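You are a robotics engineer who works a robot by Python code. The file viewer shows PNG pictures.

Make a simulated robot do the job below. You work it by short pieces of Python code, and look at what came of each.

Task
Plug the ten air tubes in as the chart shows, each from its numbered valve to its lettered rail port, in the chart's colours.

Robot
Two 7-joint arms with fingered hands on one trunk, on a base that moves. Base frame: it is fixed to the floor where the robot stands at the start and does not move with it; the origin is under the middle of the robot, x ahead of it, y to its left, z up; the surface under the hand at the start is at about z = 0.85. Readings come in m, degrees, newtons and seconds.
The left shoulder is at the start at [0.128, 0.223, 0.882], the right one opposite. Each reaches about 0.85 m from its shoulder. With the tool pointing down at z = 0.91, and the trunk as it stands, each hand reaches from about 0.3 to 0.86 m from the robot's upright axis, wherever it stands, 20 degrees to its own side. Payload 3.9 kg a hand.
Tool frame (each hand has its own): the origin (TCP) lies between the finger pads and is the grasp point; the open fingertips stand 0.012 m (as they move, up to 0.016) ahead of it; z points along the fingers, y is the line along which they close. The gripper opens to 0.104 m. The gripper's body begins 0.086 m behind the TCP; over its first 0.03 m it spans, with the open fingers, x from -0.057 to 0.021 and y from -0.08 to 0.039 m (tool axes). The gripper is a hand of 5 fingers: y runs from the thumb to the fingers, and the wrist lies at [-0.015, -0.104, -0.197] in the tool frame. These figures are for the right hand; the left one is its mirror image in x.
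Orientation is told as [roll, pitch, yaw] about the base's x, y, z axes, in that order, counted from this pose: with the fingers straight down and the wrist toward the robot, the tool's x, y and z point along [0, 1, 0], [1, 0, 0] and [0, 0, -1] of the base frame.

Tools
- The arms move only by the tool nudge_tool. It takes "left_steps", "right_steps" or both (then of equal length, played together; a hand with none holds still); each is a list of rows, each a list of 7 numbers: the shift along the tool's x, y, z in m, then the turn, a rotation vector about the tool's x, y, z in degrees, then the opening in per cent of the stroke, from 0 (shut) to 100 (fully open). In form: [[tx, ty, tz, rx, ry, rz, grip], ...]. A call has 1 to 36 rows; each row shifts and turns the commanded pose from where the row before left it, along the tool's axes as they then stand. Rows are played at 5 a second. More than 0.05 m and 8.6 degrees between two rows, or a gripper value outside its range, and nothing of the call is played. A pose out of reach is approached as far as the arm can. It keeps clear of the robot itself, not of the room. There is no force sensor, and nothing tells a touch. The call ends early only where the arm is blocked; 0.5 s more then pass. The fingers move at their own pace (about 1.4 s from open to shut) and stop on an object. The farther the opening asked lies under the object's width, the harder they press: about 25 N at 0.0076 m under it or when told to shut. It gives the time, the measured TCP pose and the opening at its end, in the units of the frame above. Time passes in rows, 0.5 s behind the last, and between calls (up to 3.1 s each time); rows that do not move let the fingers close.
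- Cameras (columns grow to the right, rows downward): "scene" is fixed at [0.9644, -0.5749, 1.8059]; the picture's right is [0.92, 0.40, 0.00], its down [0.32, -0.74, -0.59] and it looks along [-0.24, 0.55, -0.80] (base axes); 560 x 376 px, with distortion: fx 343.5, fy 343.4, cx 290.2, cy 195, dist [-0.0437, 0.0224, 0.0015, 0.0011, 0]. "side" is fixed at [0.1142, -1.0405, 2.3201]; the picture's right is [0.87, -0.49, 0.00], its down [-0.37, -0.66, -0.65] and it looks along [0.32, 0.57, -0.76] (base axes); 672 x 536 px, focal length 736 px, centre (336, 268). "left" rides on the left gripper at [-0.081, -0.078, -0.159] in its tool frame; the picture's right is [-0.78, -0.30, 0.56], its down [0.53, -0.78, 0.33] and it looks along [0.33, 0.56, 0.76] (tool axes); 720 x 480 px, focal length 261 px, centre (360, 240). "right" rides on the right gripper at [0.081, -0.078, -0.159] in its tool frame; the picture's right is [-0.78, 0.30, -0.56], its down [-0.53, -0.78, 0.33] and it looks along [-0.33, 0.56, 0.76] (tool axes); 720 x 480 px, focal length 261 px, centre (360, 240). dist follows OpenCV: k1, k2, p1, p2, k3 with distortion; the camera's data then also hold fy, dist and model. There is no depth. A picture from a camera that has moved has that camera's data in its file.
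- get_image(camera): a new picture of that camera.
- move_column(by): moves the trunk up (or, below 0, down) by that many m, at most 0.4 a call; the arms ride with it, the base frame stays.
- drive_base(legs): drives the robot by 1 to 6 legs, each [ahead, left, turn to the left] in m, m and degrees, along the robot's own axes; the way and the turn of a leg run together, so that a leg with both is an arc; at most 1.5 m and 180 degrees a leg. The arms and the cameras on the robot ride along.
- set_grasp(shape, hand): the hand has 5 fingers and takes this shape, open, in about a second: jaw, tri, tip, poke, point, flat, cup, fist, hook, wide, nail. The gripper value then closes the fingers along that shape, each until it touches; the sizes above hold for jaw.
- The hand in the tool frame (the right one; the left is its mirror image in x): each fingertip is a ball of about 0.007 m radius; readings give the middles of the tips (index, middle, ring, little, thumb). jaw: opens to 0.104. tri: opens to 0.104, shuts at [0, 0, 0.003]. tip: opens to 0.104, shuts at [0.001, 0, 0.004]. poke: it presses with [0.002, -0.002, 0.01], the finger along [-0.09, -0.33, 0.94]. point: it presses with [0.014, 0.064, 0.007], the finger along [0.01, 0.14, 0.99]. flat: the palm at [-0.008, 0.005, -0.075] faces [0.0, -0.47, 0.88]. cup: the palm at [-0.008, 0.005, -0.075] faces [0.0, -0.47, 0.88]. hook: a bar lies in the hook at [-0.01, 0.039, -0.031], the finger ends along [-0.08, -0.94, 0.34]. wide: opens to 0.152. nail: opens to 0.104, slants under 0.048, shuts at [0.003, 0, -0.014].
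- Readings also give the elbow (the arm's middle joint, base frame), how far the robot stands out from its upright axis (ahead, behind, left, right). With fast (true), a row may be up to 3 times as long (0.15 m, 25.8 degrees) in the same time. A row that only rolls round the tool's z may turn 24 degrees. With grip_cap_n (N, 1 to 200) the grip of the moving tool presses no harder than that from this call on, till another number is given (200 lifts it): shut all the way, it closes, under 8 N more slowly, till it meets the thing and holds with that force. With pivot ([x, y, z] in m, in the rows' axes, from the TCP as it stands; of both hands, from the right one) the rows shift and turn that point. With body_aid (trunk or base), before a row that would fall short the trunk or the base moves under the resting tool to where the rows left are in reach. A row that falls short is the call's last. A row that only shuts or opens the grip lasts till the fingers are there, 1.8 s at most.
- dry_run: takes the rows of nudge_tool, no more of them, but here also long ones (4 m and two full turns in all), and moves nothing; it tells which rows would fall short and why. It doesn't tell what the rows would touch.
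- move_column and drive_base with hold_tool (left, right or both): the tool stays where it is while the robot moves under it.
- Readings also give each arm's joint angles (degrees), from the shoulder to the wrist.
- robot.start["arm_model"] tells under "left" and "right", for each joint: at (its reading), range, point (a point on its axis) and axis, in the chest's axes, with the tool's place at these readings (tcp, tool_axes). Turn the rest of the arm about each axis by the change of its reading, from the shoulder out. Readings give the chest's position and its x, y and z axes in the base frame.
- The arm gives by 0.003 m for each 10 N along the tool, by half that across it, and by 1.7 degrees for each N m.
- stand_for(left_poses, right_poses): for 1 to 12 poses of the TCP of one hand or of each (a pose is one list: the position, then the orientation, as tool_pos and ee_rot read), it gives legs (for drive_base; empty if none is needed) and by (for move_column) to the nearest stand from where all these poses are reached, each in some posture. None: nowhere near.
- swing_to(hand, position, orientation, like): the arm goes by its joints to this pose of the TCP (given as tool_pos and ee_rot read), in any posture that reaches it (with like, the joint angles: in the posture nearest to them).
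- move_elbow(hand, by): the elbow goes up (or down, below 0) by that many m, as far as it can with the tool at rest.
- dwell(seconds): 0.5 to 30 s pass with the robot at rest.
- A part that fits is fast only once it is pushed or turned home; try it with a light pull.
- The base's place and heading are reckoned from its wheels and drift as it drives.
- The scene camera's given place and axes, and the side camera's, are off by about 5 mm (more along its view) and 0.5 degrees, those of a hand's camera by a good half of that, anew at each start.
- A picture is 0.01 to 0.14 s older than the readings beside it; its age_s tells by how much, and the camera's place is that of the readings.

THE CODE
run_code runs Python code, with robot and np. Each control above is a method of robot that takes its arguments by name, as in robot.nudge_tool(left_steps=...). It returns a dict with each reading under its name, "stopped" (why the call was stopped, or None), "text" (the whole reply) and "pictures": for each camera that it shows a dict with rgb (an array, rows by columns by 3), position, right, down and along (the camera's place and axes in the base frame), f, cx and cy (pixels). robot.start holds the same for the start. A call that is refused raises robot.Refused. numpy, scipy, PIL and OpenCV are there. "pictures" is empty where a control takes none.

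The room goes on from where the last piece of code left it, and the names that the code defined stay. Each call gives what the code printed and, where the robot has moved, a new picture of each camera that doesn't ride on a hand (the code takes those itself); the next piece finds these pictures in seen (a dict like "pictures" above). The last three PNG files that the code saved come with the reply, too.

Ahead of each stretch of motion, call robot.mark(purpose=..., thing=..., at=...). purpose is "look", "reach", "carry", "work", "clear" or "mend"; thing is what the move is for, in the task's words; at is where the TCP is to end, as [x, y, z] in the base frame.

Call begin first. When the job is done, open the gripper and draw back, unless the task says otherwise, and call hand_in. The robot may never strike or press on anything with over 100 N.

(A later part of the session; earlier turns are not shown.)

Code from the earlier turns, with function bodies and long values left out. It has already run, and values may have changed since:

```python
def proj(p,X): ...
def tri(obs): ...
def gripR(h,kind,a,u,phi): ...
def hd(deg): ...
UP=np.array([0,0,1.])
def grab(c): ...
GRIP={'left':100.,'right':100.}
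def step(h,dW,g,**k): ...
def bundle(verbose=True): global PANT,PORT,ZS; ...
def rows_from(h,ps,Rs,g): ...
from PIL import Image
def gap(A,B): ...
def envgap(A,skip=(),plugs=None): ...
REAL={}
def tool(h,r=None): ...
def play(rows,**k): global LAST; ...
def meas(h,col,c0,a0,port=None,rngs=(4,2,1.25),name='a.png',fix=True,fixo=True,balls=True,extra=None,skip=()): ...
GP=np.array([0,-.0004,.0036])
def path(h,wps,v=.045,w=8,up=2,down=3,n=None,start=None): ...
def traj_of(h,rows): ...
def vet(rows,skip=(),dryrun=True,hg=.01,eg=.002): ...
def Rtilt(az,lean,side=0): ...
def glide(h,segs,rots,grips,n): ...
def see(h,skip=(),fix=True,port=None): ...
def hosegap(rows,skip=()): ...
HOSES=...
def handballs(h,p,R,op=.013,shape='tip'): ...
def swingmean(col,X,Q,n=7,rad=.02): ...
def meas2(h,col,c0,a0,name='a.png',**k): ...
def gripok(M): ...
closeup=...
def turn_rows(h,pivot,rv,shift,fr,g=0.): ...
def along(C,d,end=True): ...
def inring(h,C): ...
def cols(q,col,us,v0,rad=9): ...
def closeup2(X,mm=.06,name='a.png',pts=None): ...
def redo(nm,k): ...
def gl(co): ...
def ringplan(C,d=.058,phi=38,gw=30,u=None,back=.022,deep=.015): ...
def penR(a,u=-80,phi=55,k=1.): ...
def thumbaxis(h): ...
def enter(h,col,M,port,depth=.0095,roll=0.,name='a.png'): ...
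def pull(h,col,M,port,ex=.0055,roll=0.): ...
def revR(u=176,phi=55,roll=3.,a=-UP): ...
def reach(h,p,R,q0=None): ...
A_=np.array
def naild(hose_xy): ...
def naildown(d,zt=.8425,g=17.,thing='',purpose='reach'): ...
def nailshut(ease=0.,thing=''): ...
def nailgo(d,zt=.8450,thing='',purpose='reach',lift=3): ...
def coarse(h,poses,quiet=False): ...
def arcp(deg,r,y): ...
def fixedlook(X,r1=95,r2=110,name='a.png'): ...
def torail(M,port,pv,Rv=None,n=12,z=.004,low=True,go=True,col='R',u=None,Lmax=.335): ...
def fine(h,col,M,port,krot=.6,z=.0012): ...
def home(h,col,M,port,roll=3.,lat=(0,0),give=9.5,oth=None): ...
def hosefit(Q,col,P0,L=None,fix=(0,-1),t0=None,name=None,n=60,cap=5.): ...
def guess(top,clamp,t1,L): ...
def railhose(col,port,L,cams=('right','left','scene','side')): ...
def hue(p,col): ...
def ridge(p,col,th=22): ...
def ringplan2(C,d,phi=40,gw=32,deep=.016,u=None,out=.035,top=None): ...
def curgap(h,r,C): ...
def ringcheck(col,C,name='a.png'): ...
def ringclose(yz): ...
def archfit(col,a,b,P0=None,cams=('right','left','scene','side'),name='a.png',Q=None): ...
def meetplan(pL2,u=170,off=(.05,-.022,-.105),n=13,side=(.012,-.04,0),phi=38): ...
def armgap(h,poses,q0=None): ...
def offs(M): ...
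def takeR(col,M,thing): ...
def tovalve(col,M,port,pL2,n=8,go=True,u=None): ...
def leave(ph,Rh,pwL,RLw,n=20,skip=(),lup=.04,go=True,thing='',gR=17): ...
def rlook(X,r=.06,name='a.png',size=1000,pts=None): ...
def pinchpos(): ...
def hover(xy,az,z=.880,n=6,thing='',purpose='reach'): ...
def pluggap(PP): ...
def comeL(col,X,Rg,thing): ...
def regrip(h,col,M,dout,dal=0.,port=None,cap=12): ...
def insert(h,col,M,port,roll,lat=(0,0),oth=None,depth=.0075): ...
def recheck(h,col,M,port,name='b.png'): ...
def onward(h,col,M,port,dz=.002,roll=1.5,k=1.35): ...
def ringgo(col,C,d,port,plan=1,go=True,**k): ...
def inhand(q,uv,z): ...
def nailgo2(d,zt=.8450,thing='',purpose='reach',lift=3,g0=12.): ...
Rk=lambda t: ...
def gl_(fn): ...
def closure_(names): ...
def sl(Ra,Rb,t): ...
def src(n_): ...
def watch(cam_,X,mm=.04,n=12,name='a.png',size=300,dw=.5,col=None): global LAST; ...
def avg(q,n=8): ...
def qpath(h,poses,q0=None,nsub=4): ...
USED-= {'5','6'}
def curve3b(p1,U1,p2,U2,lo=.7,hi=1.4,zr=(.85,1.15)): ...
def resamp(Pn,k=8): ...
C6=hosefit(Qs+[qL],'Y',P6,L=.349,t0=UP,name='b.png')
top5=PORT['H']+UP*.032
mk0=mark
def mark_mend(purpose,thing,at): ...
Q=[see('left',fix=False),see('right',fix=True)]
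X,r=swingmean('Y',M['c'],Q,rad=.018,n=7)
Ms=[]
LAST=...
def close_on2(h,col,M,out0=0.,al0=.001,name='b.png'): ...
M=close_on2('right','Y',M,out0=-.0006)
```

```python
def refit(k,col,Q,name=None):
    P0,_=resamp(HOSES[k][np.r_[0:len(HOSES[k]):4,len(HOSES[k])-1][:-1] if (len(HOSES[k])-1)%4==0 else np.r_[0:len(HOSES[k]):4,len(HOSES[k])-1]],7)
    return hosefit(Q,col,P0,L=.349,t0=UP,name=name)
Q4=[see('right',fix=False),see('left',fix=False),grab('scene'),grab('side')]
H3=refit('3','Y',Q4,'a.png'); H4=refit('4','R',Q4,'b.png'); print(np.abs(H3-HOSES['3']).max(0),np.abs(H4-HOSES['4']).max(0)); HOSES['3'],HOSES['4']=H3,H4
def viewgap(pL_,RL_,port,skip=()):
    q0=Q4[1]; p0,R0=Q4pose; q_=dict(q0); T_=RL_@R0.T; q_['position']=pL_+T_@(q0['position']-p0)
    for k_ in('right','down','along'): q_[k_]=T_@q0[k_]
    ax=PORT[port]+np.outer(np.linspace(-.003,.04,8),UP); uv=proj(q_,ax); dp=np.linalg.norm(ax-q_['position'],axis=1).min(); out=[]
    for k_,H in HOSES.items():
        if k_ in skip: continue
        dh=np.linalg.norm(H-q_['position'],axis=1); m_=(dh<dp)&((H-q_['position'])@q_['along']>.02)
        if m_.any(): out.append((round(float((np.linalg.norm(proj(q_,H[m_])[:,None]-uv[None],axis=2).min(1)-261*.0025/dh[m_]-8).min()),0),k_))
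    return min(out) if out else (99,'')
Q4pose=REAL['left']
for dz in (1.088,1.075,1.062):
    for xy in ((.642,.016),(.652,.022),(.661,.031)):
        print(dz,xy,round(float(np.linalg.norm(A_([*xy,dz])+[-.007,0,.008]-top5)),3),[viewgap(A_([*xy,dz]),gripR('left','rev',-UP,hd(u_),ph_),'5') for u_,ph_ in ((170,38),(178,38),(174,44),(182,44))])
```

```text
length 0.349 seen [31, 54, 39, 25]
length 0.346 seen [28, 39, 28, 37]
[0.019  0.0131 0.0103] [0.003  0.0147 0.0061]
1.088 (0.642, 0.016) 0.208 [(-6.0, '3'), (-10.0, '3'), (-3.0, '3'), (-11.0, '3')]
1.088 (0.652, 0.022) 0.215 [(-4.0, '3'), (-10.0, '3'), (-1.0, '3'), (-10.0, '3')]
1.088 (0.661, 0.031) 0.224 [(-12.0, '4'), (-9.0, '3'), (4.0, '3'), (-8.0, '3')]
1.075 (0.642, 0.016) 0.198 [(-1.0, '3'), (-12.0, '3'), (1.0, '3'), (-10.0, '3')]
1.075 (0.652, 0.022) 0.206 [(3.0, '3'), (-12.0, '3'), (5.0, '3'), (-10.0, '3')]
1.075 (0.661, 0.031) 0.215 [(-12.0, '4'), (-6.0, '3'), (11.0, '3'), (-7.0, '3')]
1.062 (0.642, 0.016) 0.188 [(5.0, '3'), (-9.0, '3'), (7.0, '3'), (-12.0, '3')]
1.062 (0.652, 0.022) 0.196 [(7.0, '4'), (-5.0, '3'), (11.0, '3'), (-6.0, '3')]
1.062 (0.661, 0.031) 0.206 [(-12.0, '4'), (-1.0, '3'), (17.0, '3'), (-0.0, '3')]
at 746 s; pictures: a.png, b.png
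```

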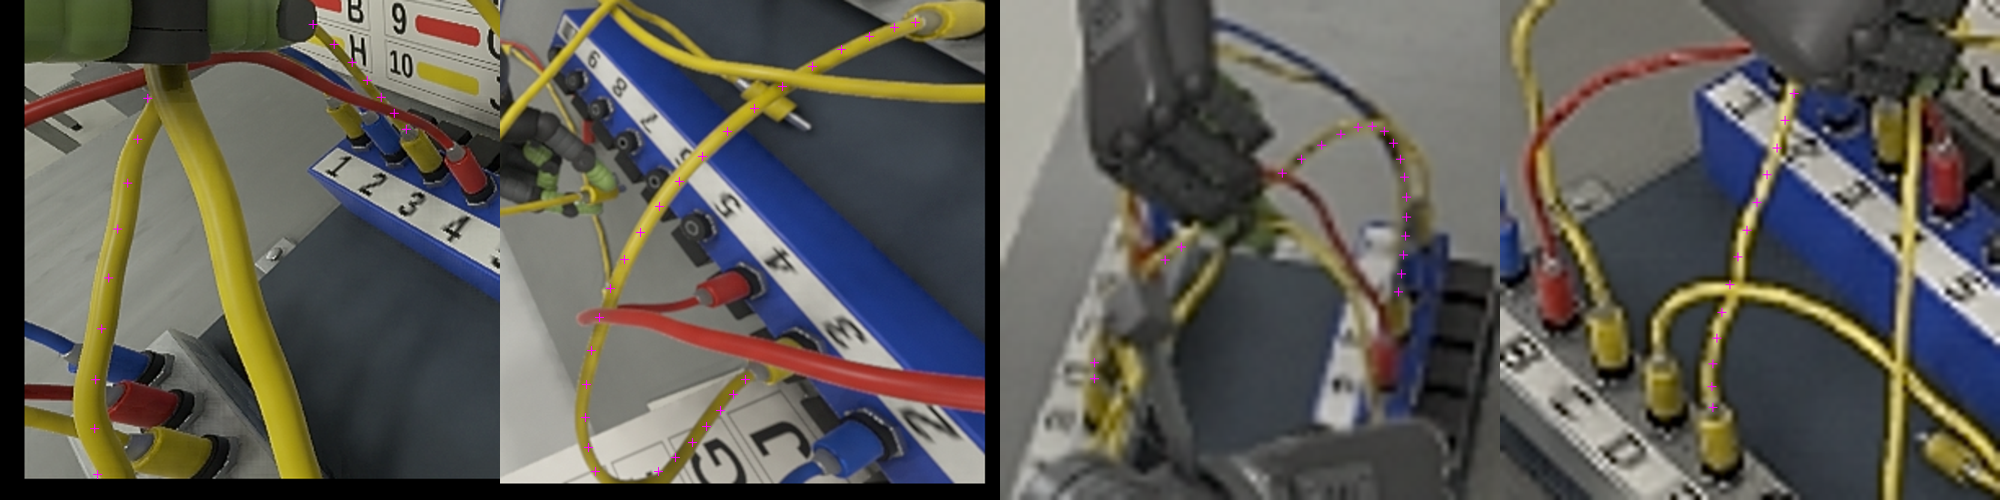

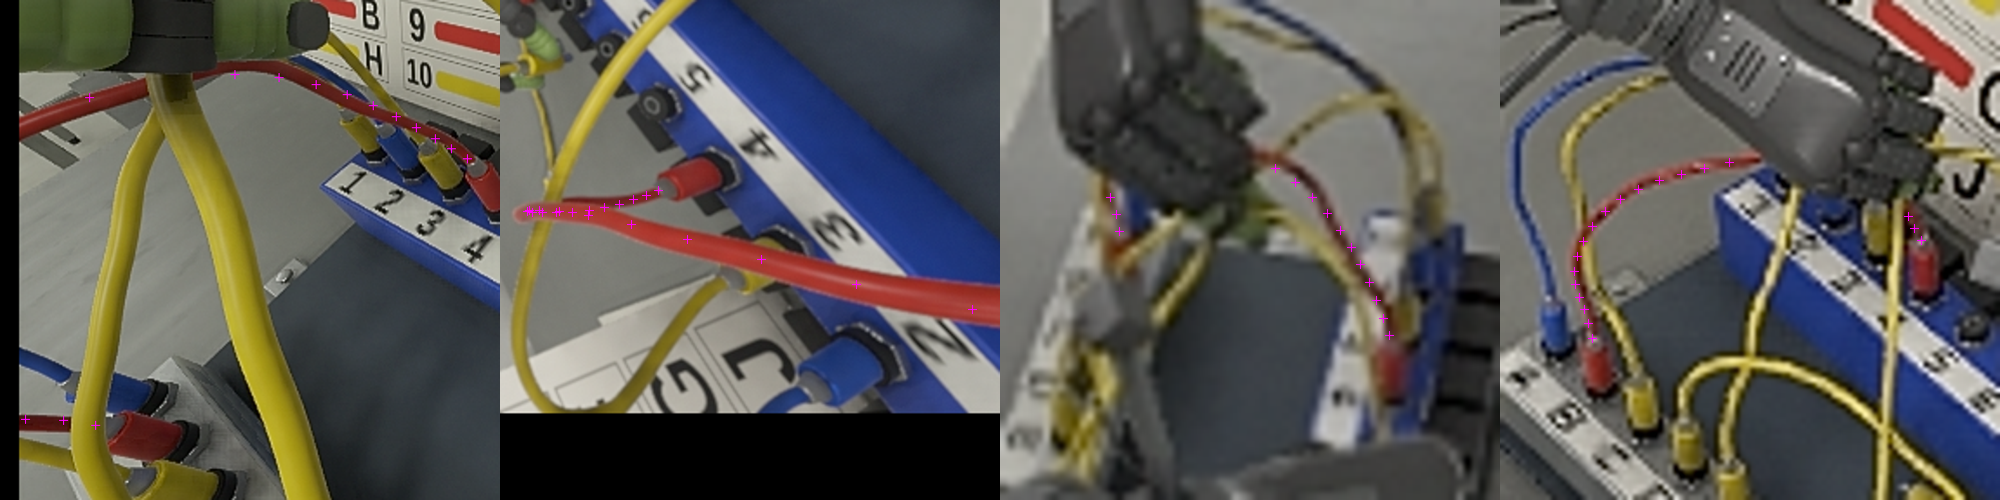

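```python
mark=mark_mend
try: M=tovalve('Y',M,'5',A_([.655,.025,1.069]))
finally: mark=mk0
```

```text
8 rows; hands gap 0.02 at 7 env {'right': (0.022, 7), 'left': (0.114, 7)}
  right margin 37.0 joint 4 jump 2.0 min|q6| 38.0 err 0.0002 end [19, 33, -25, 102, 36, -42, 68] row max 0.014 2.8
  left margin 39.0 joint 2 jump 1.0 min|q6| 39.0 err 0.0001 end [79, 16, -84, 85, 99, -39, -82] row max 0.006 0.0
  hoses {'right': (0.027, 6, '4'), 'left': (0.032, 7, '4')}
hands gap at home 0.013
fit [0.6921 0.0448 0.9536] [-0.04   0.023 -0.999] [[34, 0, 17], [41, 28, 11]] [[0.05, None, -0.21], [-0.27, 0.02, 0.05]]
right in hand: c [-1.  -0.4  3.7] a [-0.776 -0.033  0.629] phi 51.0 | outward -0.6 along 0.8
tip - port [-1.   1.5  3.9] tilt 2.6 cams [(5, [2.1, 1.2, 2.7]), (17, [-0.1, -1.6, 0.4])] open 0.0098
at 749 s; pictures: scene, side, a.png
```

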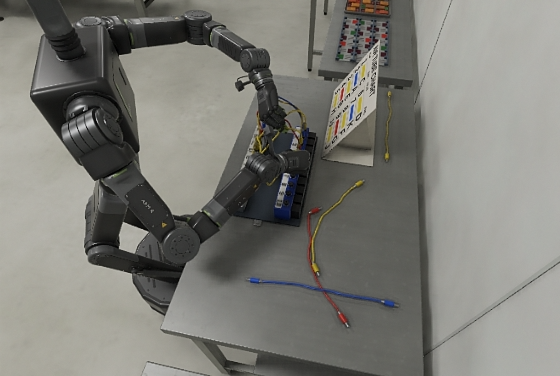

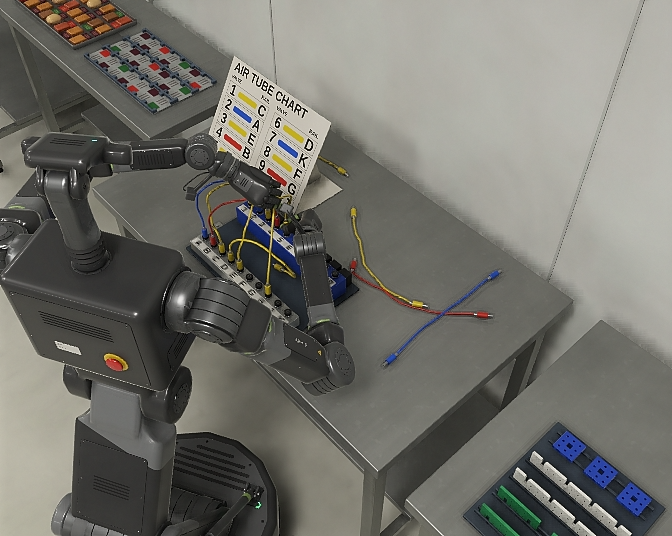

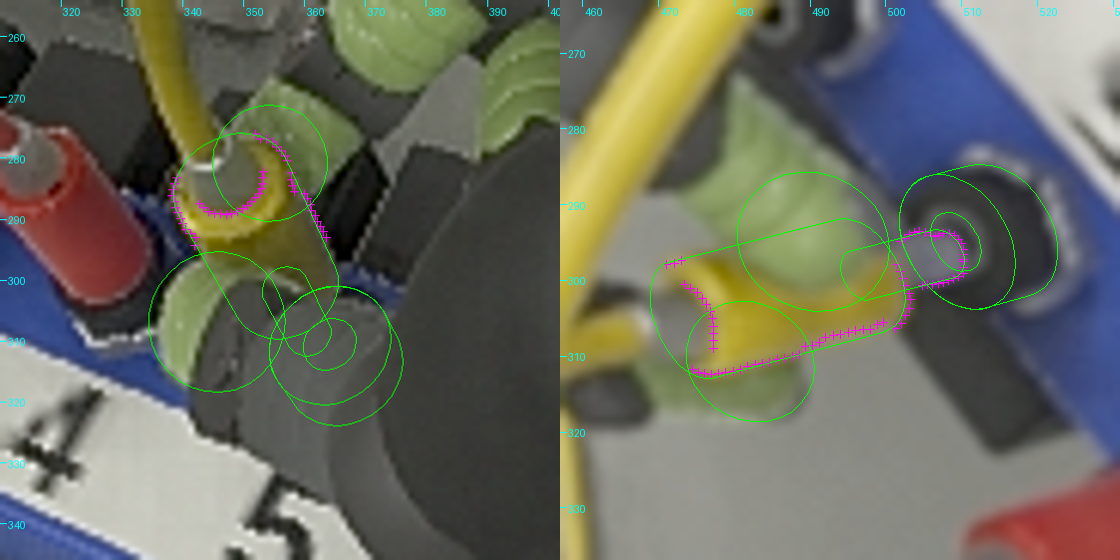

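```python
M=fine('right','Y',M,'5',krot=.5,z=.0015); closeup(M,'5',name='c.png')
```

```text
fit [0.6935 0.0436 0.9506] [-0.072  0.059 -0.996] [[24, 0, 17], [48, 28, 10]] [[0.15, None, -0.13], [-0.08, 0.23, 0.11]]
right in hand: c [-1.1  0.2  4.1] a [-0.74  -0.072  0.668] phi 47.9 | outward -0.4 along 1.1
tip - port [-0.5  1.1  0.9] tilt 5.3 cams [(5, [1.7, 1.3, 1.1]), (17, [0.0, -1.6, 0.4])] open 0.0086
at 753 s; pictures: scene, side, a.png, c.png
```

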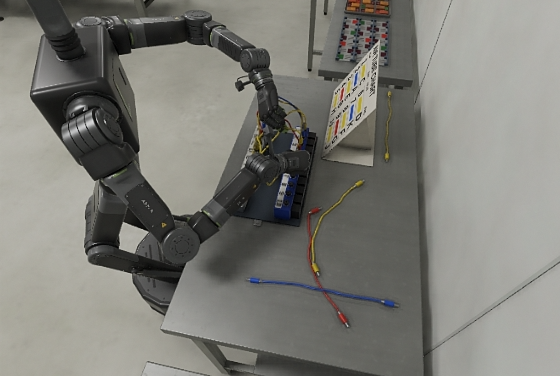

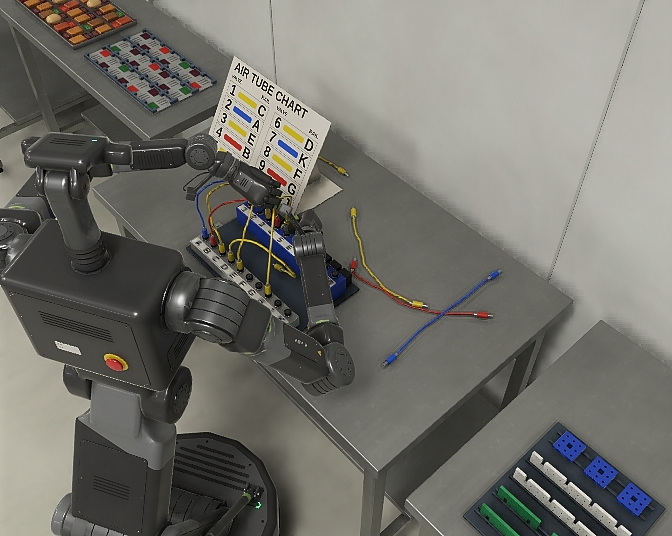

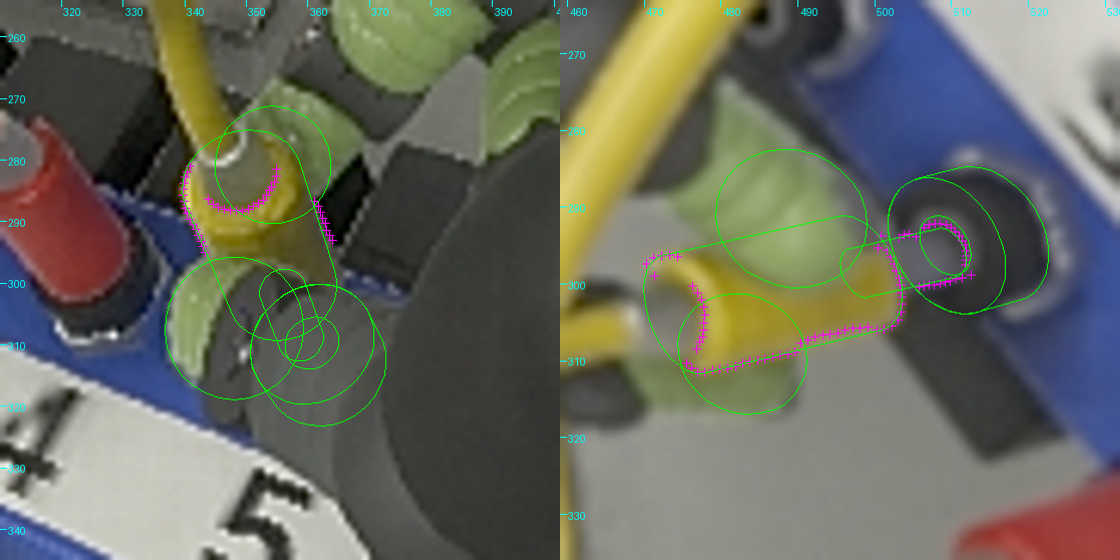

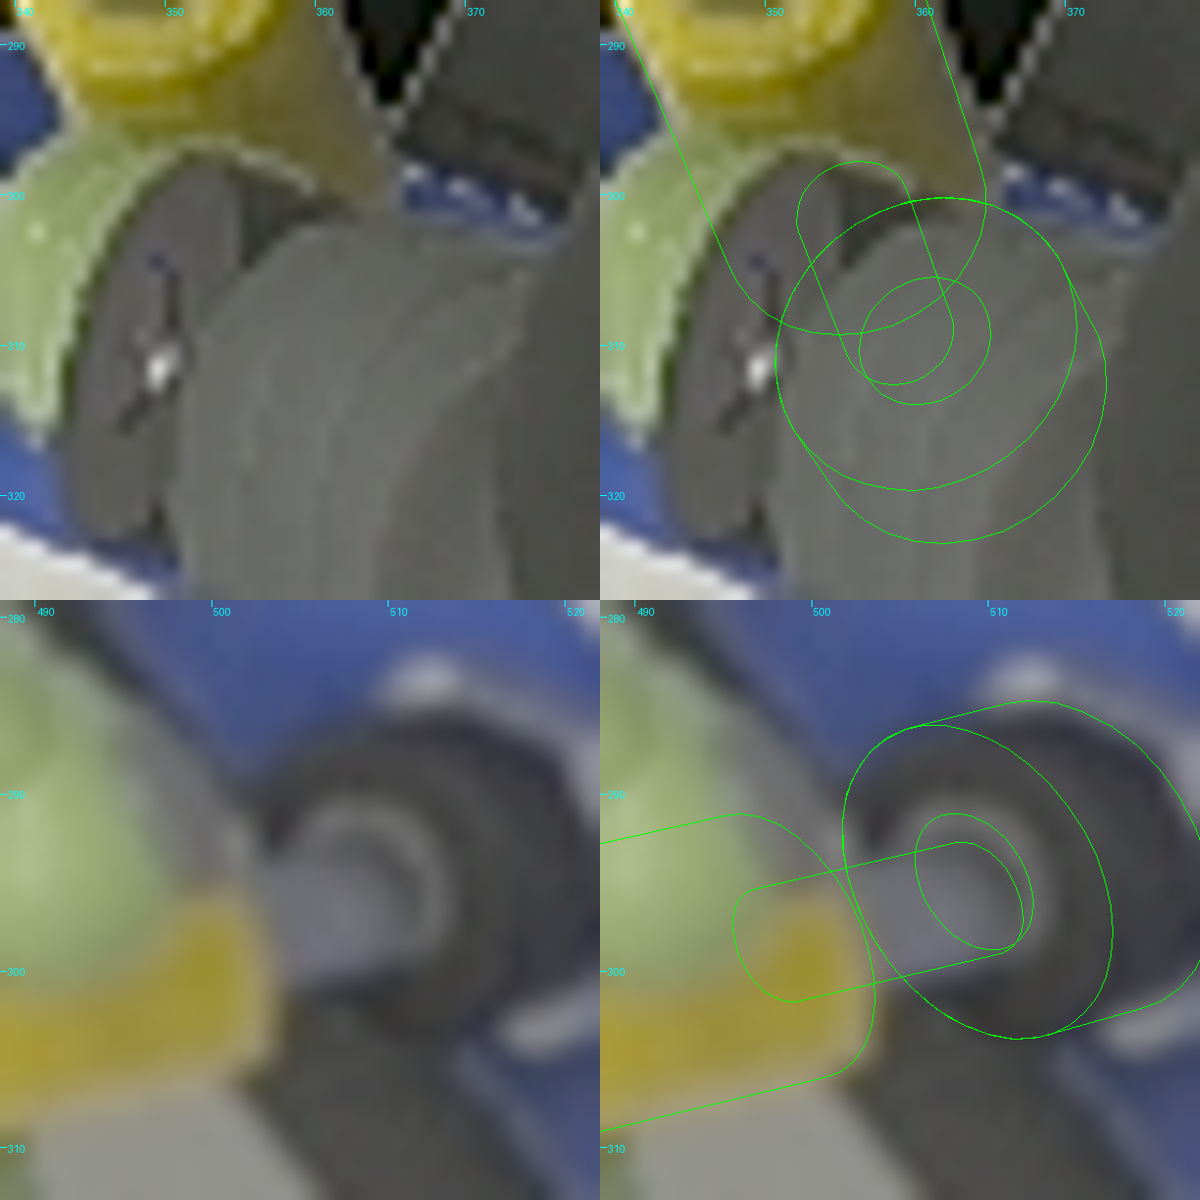

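```python
M['err']=A_([-.0005,.0015,.001]); mark=mark_mend
try: M=insert('right','Y',M,'5',5,lat=(-.0008,.0004))
finally: mark=mk0
```

```text
fit [0.6935 0.0428 0.946 ] [-0.082  0.061 -0.995] [[24, 0, 17], [48, 0, 10]] [[0.23, None, -0.14], [-0.01, None, 0.07]]
right in hand: c [-0.6  0.3  4. ] a [-0.741 -0.098  0.665] phi 48.1 | outward -0.1 along 0.7
tip - port [-0.7  0.4 -3.6] tilt 5.9 cams [(5, [2.3, 0.7, 2.0]), (17, [0.1, -1.5, 0.3])] open 0.0081
give [-0.3  0.3  3.4] turn [ 0.42 -0.13  0.03]
push 15.1
hands gap 0.015
fit [0.6927 0.0439 0.937 ] [-0.028  0.03  -0.999] [[31, 0, 14], [48, 0, 9]] [[0.14, None, -0.37], [0.07, None, 0.04]]
right in hand: c [0.9 0.6 3.5] a [-0.767 -0.127  0.629] phi 50.6 | outward 0.5 along -0.9
tip - port [ -0.2   0.7 -12.8] tilt 2.3 cams [(5, [2.1, 0.6, 2.5]), (16, [0.7, -0.6, -0.4])] open 0.0084
give [-0.3  0.4  7.9] turn [ 0.68 -0.3   0.14]
[[0.0008, 0.0094, 0.0043], [0.0029, -0.0129, 0.002]]
at 756 s; pictures: scene, side, b.png
```

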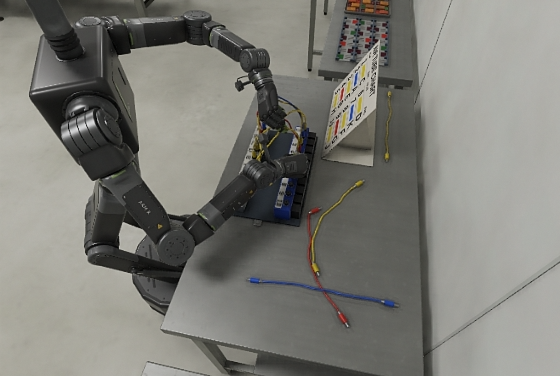

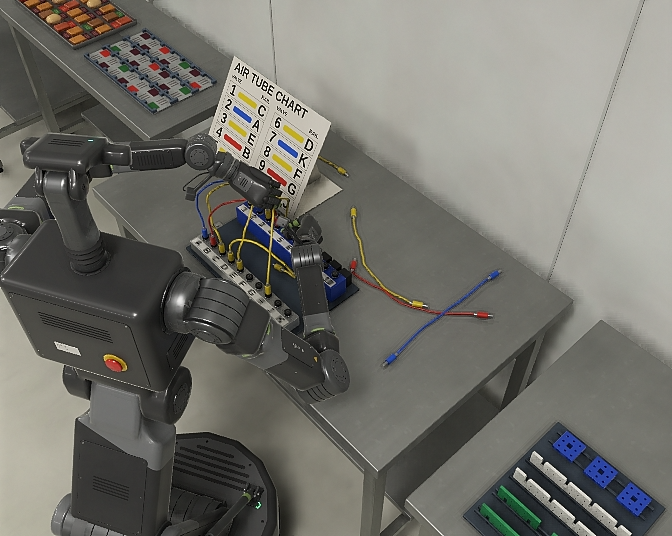

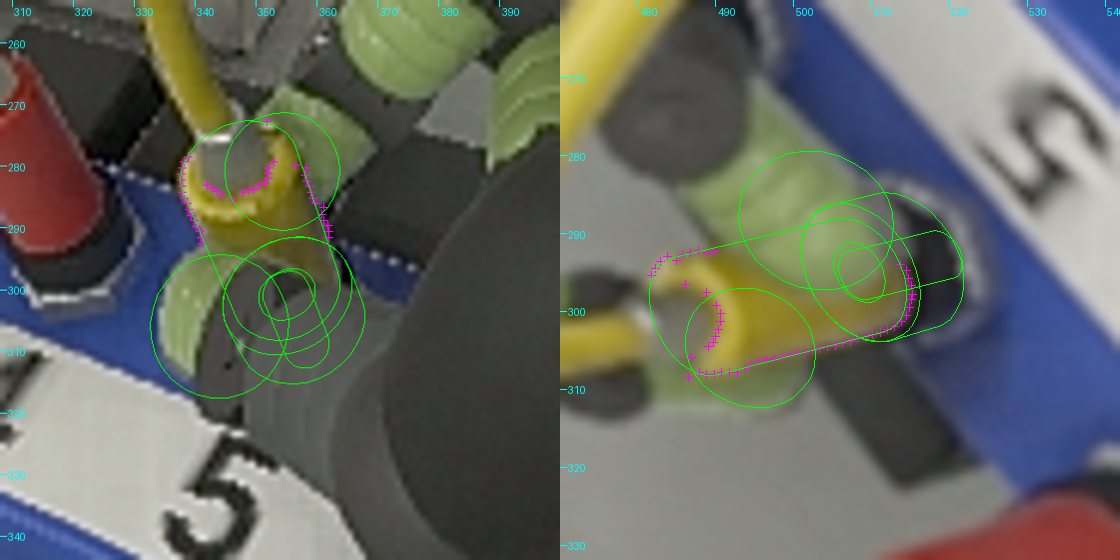

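```python
M=pull('right','Y',M,'5',roll=-5)
W_=Image.new('RGB',(1440,1920)); [W_.paste(Image.fromarray(q_['rgb']).resize((1440,960),Image.BICUBIC),(0,960*j)) for j,q_ in enumerate(M['Q'])]; W_.save('a.png')
```

```text
fit [0.6918 0.0434 0.9372] [-0.032  0.066 -0.997] [[23, 0, 18], [47, 0, 11]] [[0.0, None, -0.01], [-0.02, None, -0.08]]
right in hand: c [-1.8  0.5  4.9] a [-0.741 -0.029  0.671] phi 47.8 | outward -0.3 along 2.2
tip - port [ -1.1   1.1 -12.6] tilt 4.2 cams [(4, [1.6, -1.0, 1.9]), (17, [0.9, -1.4, 0.2])] open 0.0078
give [-1.4  0.5 -2.3] turn [-0.11  0.1  -0.13]
at 757 s; pictures: scene, side, c.png, a.png
```

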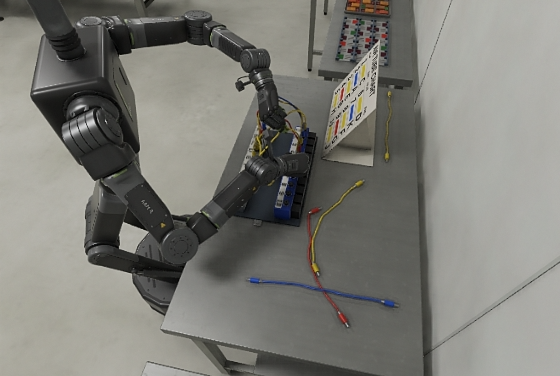

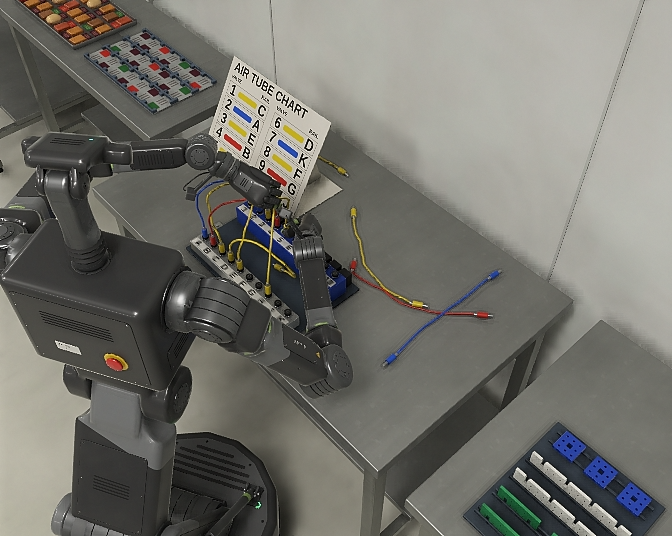

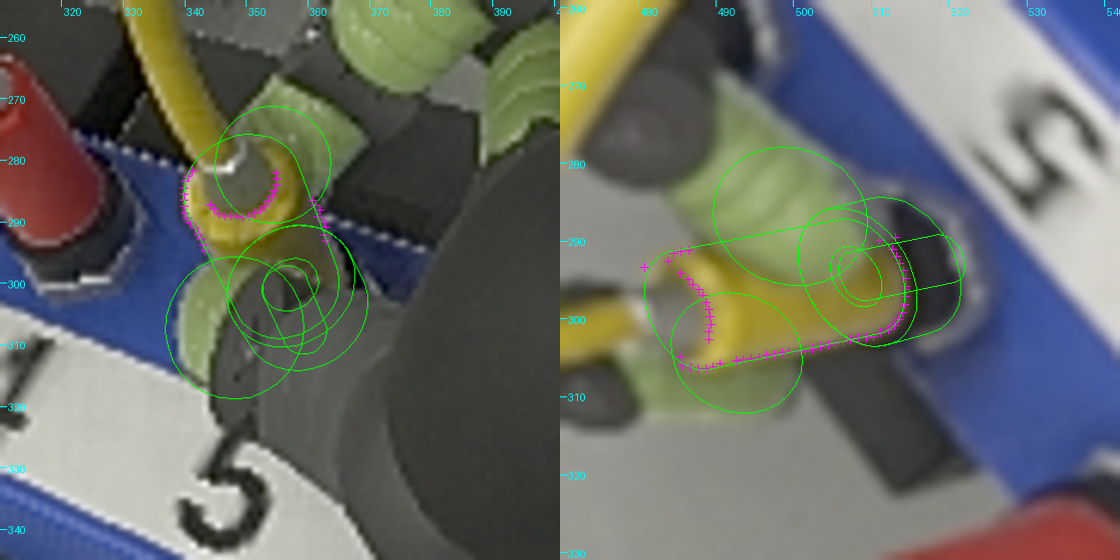

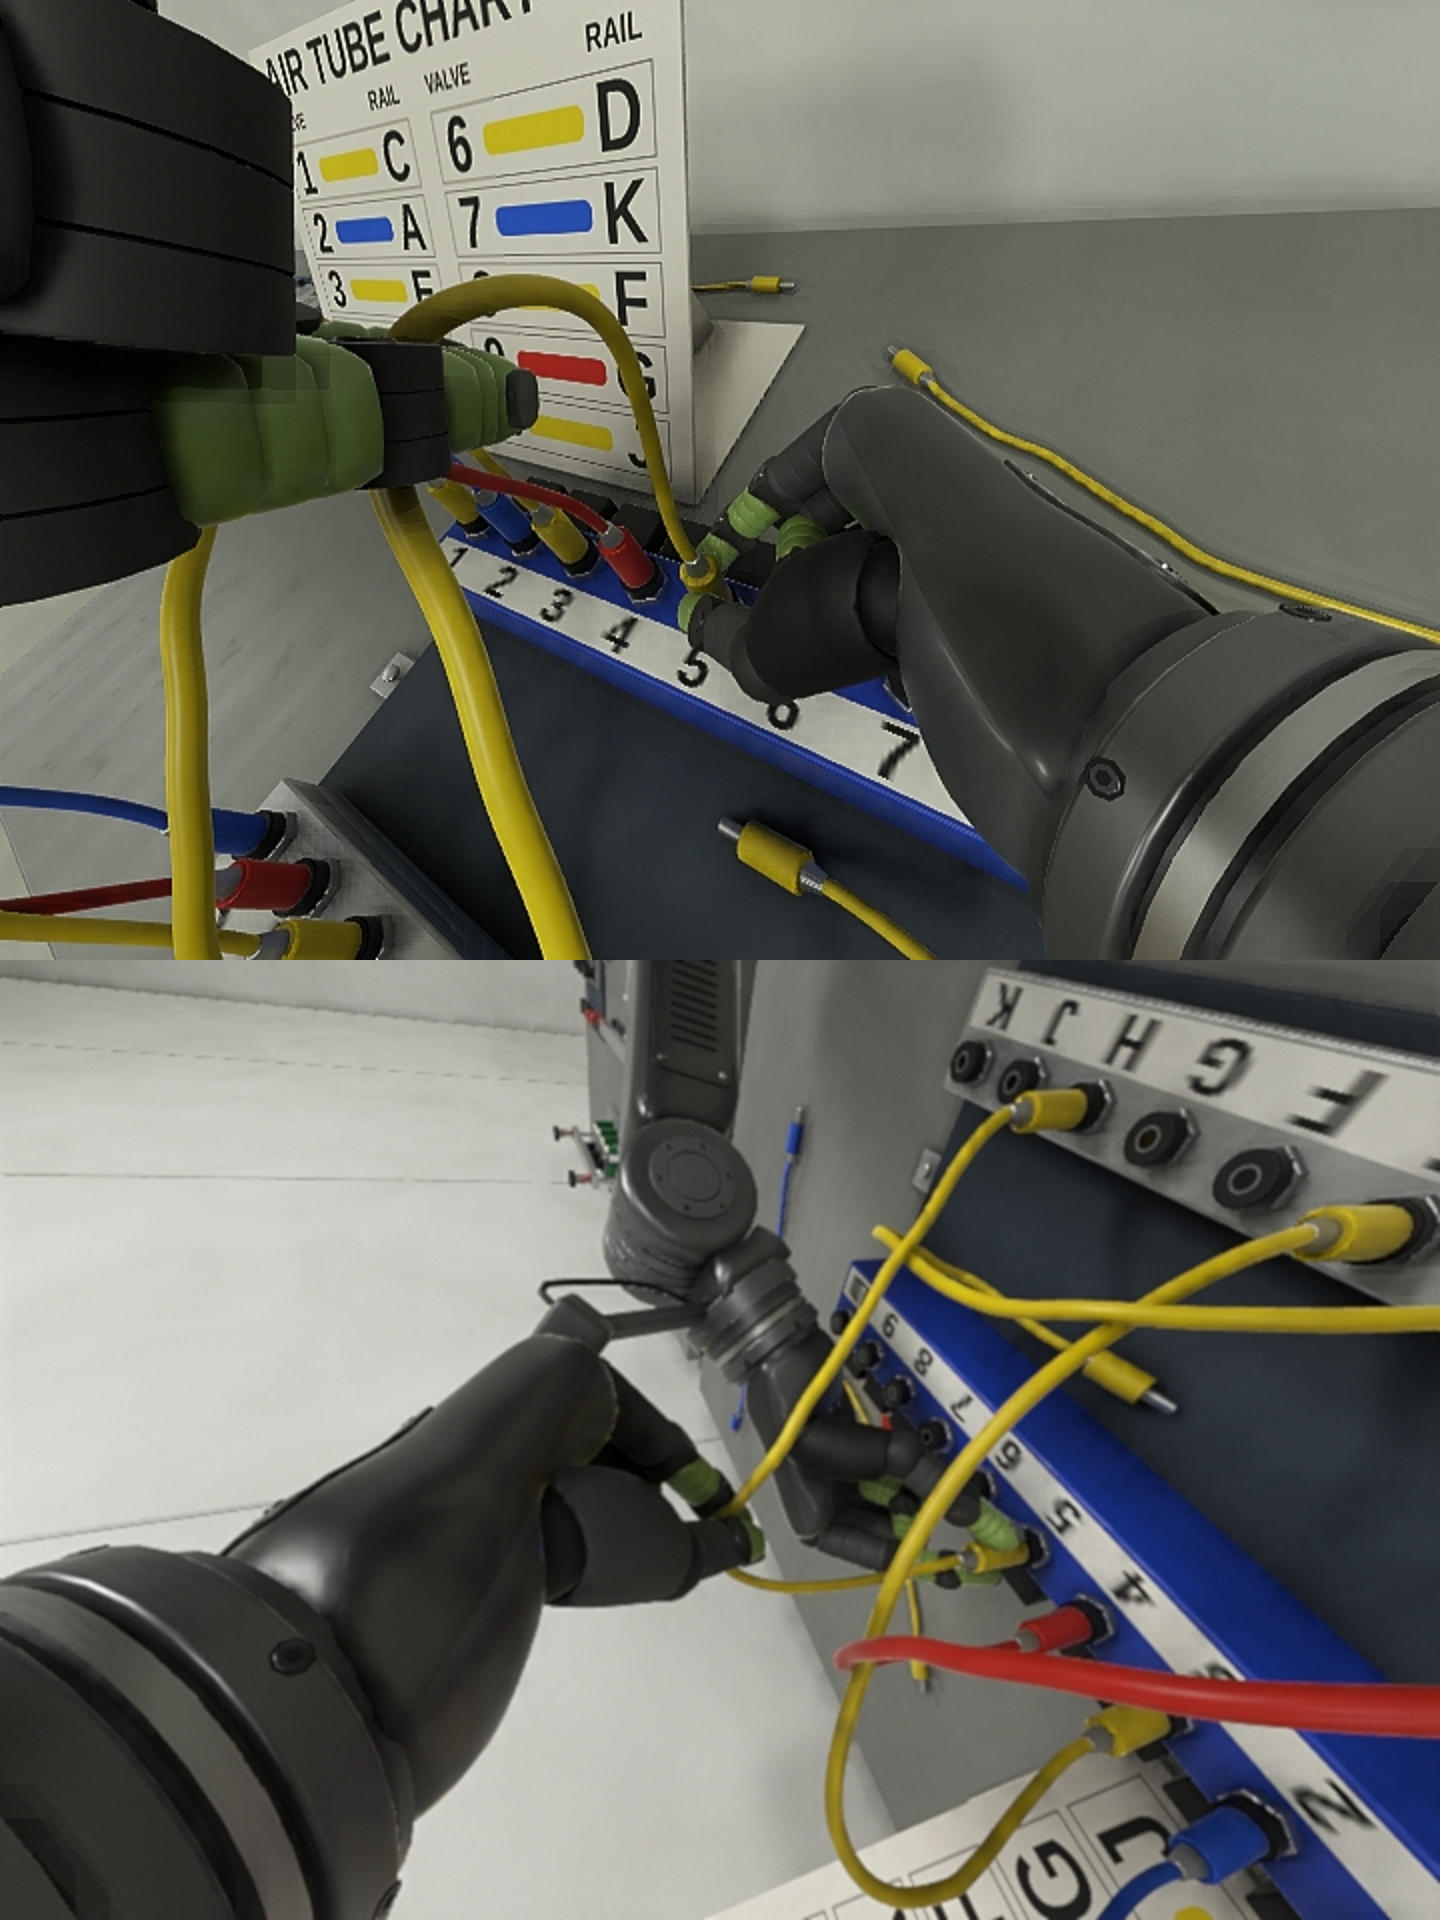

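```python
USED.add('5')
Q4=[M['Q'][0],M['Q'][1],avg(grab('scene'),4),avg(grab('side'),4)]
Xp,res=tri([(Q4[0],A_([774,858.])/2),(Q4[1],A_([1120,1375-960.])/2)]); Xt,res2=tri([(Q4[0],A_([724,826.])/2),(Q4[1],A_([1172,1406-960.])/2)]); Xf,res3=tri([(Q4[0],A_([822,884.])/2),(Q4[1],A_([1075,1348-960.])/2)]); print(Xp,Xt,Xf,res,res2,res3)
P6,_=resamp(np.r_[C6[:-6:6],[Xf]],10)
C6=hosefit(Q4,'Y',P6,L=.349,t0=UP,name='a.png')
pL,RL=REAL['left']; P5,_=resamp([top5,(.55,-.058,.968),(.58,-.03,1.0),(.615,0,1.04),pL-RL[:,2]*.012,(.70,.03,1.06),(.703,.04,1.0),PORT['5']+UP*.032],9)
C5=hosefit(Q4,'Y',P5,L=.349,t0=UP,name='b.png'); HOSES['5'],HOSES['6']=C5,C6
print(np.c_[np.linspace(0,.349,60),C5,C6][::3].round(3))
```

```text
[0.6269 0.0014 0.868 ] [0.6273 0.0251 0.8613] [ 0.6271 -0.0185  0.8768] [-0.0215 -0.0875  0.0043 -0.1408] [ 0.0925  0.3785 -0.0433  0.5128] [0.2258 0.9174 0.0273 1.7327]
length 0.346 seen [6, 57, 28, 60]
length 0.351 seen [33, 53, 25, 39]
[[ 0.     0.537 -0.07   0.934  0.537  0.082  0.934]
 [ 0.018  0.542 -0.066  0.949  0.538  0.08   0.952]
 [ 0.035  0.553 -0.057  0.96   0.541  0.074  0.967]
 [ 0.053  0.565 -0.047  0.972  0.546  0.064  0.981]
 [ 0.071  0.574 -0.039  0.984  0.552  0.052  0.991]
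 [ 0.089  0.584 -0.03   0.996  0.559  0.037  0.999]
 [ 0.106  0.594 -0.022  1.008  0.564  0.022  1.004]
 [ 0.124  0.605 -0.012  1.02   0.567  0.005  1.008]
 [ 0.142  0.615 -0.003  1.032  0.568 -0.013  1.009]
 [ 0.16   0.624  0.006  1.044  0.57  -0.03   1.007]
 [ 0.177  0.635  0.014  1.056  0.575 -0.045  1.   ]
 [ 0.195  0.649  0.019  1.067  0.581 -0.058  0.989]
 [ 0.213  0.664  0.024  1.073  0.589 -0.067  0.976]
 [ 0.231  0.679  0.027  1.068  0.596 -0.073  0.962]
 [ 0.248  0.691  0.03   1.056  0.604 -0.075  0.946]
 [ 0.266  0.697  0.033  1.039  0.612 -0.074  0.93 ]
 [ 0.284  0.697  0.037  1.022  0.618 -0.068  0.914]
 [ 0.302  0.694  0.04   1.004  0.622 -0.059  0.9  ]
 [ 0.319  0.693  0.042  0.986  0.625 -0.046  0.889]
 [ 0.337  0.692  0.043  0.968  0.626 -0.03   0.881]]
at 757 s; pictures: a.png, b.png
```

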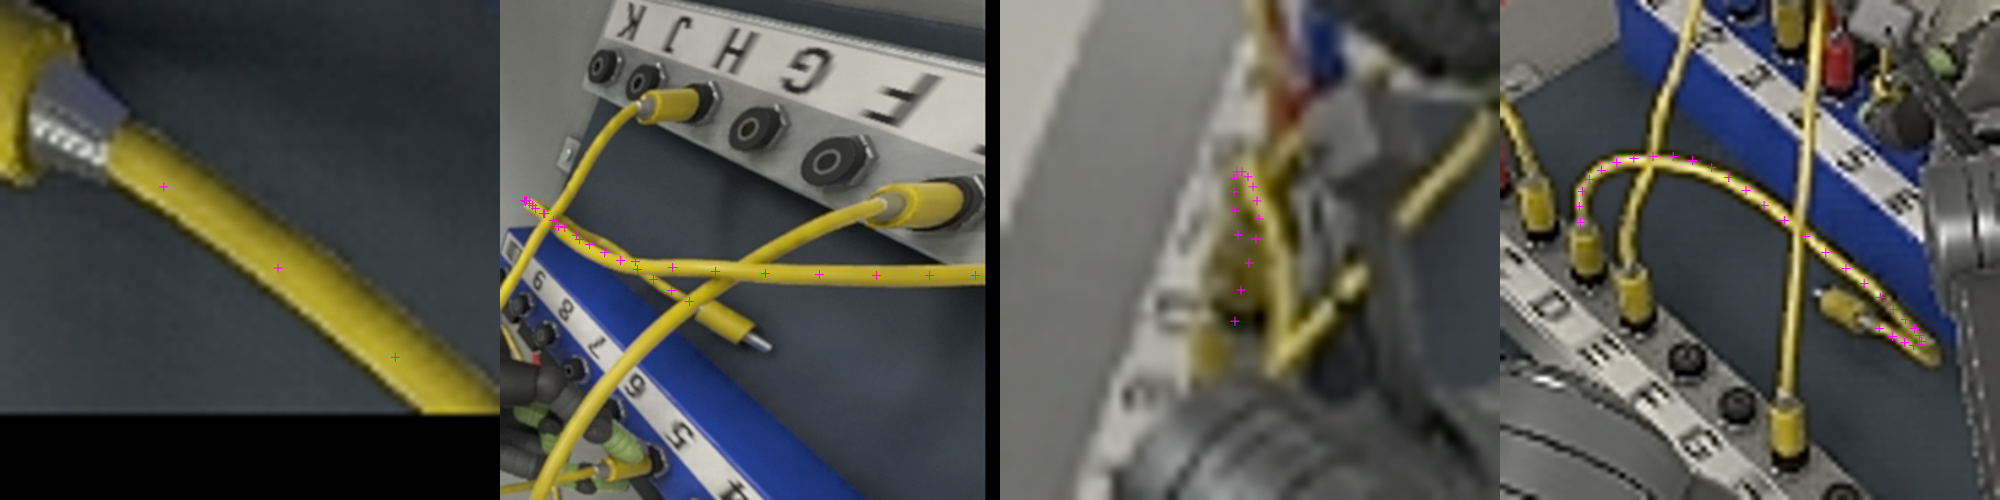

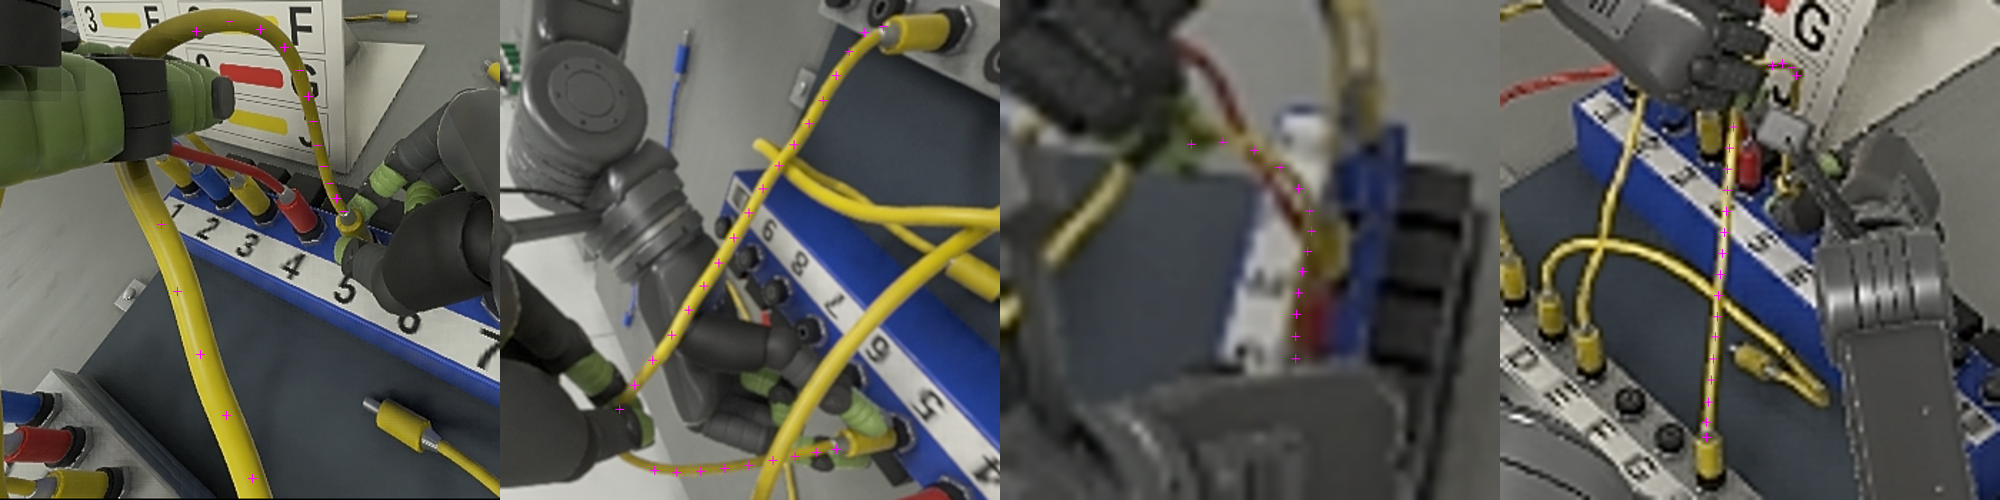

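```python
pL,RL=tool('left'); pr,Rr_=tool('right')
for sd_ in (-14,14): print(sd_,Rtilt(100,55,sd_)[:,1].round(2))
R6=Rtilt(98,55,-13) if Rtilt(100,55,-14)[2,1]>0 else Rtilt(98,55,13)
Xh=A_([.607,-.078,.940]); pe6=Xh+R6[:,2]*.015; pre6=Xh-R6[:,2]*.028
n=14
g0=GRIP['right']; GRIP['right']=22
WR=[(pr-Rr_[:,2]*.05+UP*.004,Rr_,28),(A_([.685,-.085,.995]),sl(Rr_,R6,.4),32),(pre6,R6,32)]
rR=[[0,0,0,0,0,0,22.]]+rows_from('right',*path('right',WR,n=n,up=3,down=4)); GRIP['right']=g0
RL2=gripR('left','rev',-UP,hd(158),40)
rL=[[0,0,0,0,0,0,30.]]; g0=GRIP['left']; GRIP['left']=30
rL+=glide('left',[(-RL[:,2]*.045,0,6,3),(A_([.004,-.012,.012]),3,6,3)],[(RL2,4,8,4)],[(n,30)],n); GRIP['left']=g0
rows={'left':rL,'right':rR}; print(len(rL),len(rR),vet(rows,skip=('5',)),hosegap({'right':rR}),hosegap({'left':rL},skip=('5',)))
print(curgap('left',rL,C5)); print(curgap('right',rR,C5)); print(curgap('right',rR,C6)); print(min(armgap('right',list(zip(*traj_of('right',rR)))),key=lambda x:x[1]))
print(envgap(handballs('right',pe6,R6,.033)),gap(handballs('right',pe6,R6,.033),np.c_[C6,np.full(60,.0025)]),gap(handballs('right',pe6,R6,.033),np.c_[C5,np.full(60,.0025)])); print(((C6-pe6)@R6*1e3)[34:54:2].round())
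```

```text
-14 [0.96 0.17 0.24]
14 [ 0.96  0.17 -0.24]
15 rows; hands gap 0.008 at 0 env {'left': (0.113, 0), 'right': (0.012, 0)}
  left margin 37.0 joint 2 jump 6.0 min|q6| 39.0 err 0.0001 end [82, 14, -77, 79, 114, -59, -99] row max 0.013 3.7
  right margin 20.0 joint 4 jump 6.0 min|q6| 19.0 err 0.0001 end [-24, 43, -2, 124, 31, -19, 64] row max 0.026 1.8
  NOT OK
  hoses {'right': (0.011, 1, '5')}
  hoses {'left': (0.027, 0, '4')}
15 15 False 0.011 0.027
[0.008, 0.007, 0.007, 0.014, 0.025, 0.033, 0.039, 0.04, 0.04, 0.039, 0.039, 0.038, 0.038, 0.038, 0.038]
[0.013, 0.011, 0.012, 0.021, 0.037, 0.055, 0.073, 0.08, 0.084, 0.082, 0.074, 0.062, 0.053, 0.046, 0.044]
[0.046, 0.051, 0.061, 0.073, 0.077, 0.076, 0.071, 0.066, 0.062, 0.053, 0.038, 0.022, 0.017, 0.02, 0.022]
(0.1, 0.061)
0.014906326230853178 0.012986606323191227 0.03182336398888744
[[ 51. -10. -27.]
 [ 40.  -8. -27.]
 [ 28.  -6. -25.]
 [ 17.  -4. -21.]
 [  7.  -1. -16.]
 [ -2.   2. -10.]
 [-11.   4.  -2.]
 [-18.   6.   8.]
 [-23.   8.  18.]
 [-27.   9.  29.]]
at 757 s; pictures: none, as the robot has not moved
```

```python
def plan6(R6):
    pe6=Xh+R6[:,2]*.015; pre6=Xh-R6[:,2]*.028
    g0=GRIP['right']; GRIP['right']=22
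    WR=[(pr-Rr_[:,2]*.05+UP*.004,Rr_,28),(A_([.682,-.085,1.0]),sl(Rr_,R6,.5),32),(pre6,R6,32)]
    rR=[[0,0,0,0,0,0,22.]]+rows_from('right',*path('right',WR,n=n,up=3,down=4)); GRIP['right']=g0
    rL=glide('left',[(-RL[:,2]*.045,5,6,3),(A_([.004,-.012,.012]),8,6,3)],[(RL2,8,7,3.5)],[(3,0),(4,28),(n+1,30)],n+1)
    rows={'left':rL,'right':rR}; ok=vet(rows,skip=('5',)); hosegap({'right':rR})
    B_=handballs('right',pe6,R6,.033); print('  at ring',round(envgap(B_),3),round(gap(B_,np.c_[C6,np.full(60,.0025)]),3),round(gap(B_,np.c_[C5,np.full(60,.0025)]),3),((C6-pe6)@R6*1e3)[36:50:3].round().tolist())
    return rows,ok,pe6,pre6
for R_ in (Rtilt(108,46,-6),Rtilt(100,44,-6),Rtilt(112,50,0)): rows,ok,pe6,pre6=plan6(R_)
```

```text
15 rows; hands gap 0.015 at 0 env {'left': (0.113, 4), 'right': (0.012, 0)}
  left margin 37.0 joint 2 jump 6.0 min|q6| 39.0 err 0.0001 end [82, 14, -77, 79, 115, -59, -99] row max 0.013 4.5
  right margin 21.0 joint 4 jump 5.0 min|q6| 29.0 err 0.0001 end [-13, 58, -10, 123, 45, -29, 61] row max 0.026 1.4
  hoses {'right': (0.011, 1, '5')}
  at ring 0.015 0.009 0.034 [[38.0, -10.0, -30.0], [22.0, -7.0, -25.0], [7.0, -1.0, -17.0], [-6.0, 5.0, -6.0], [-15.0, 11.0, 8.0]]
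15 rows; hands gap 0.015 at 0 env {'left': (0.113, 4), 'right': (0.012, 0)}
  left margin 37.0 joint 2 jump 6.0 min|q6| 39.0 err 0.0001 end [82, 14, -77, 79, 115, -59, -99] row max 0.013 4.5
  right margin 15.0 joint 4 jump 5.0 min|q6| 40.0 err 0.0001 end [-15, 50, -6, 129, 29, -40, 72] row max 0.026 1.2
  hoses {'right': (0.011, 1, '5')}
  at ring 0.02 0.009 0.031 [[36.0, -12.0, -33.0], [20.0, -8.0, -27.0], [7.0, -2.0, -18.0], [-5.0, 4.0, -5.0], [-13.0, 10.0, 10.0]]
15 rows; hands gap 0.015 at 0 env {'left': (0.113, 4), 'right': (0.012, 0)}
  left margin 37.0 joint 2 jump 6.0 min|q6| 39.0 err 0.0001 end [82, 14, -77, 79, 115, -59, -99] row max 0.013 4.5
  right margin 26.0 joint 4 jump 6.0 min|q6| 26.0 err 0.0002 end [-6, 63, -16, 118, 68, -26, 49] row max 0.025 1.6
  hoses {'right': (0.011, 1, '5')}
  at ring 0.009 0.008 0.033 [[39.0, -13.0, -25.0], [22.0, -8.0, -22.0], [7.0, -2.0, -16.0], [-6.0, 6.0, -7.0], [-16.0, 14.0, 5.0]]
at 757 s; pictures: scene, side
```

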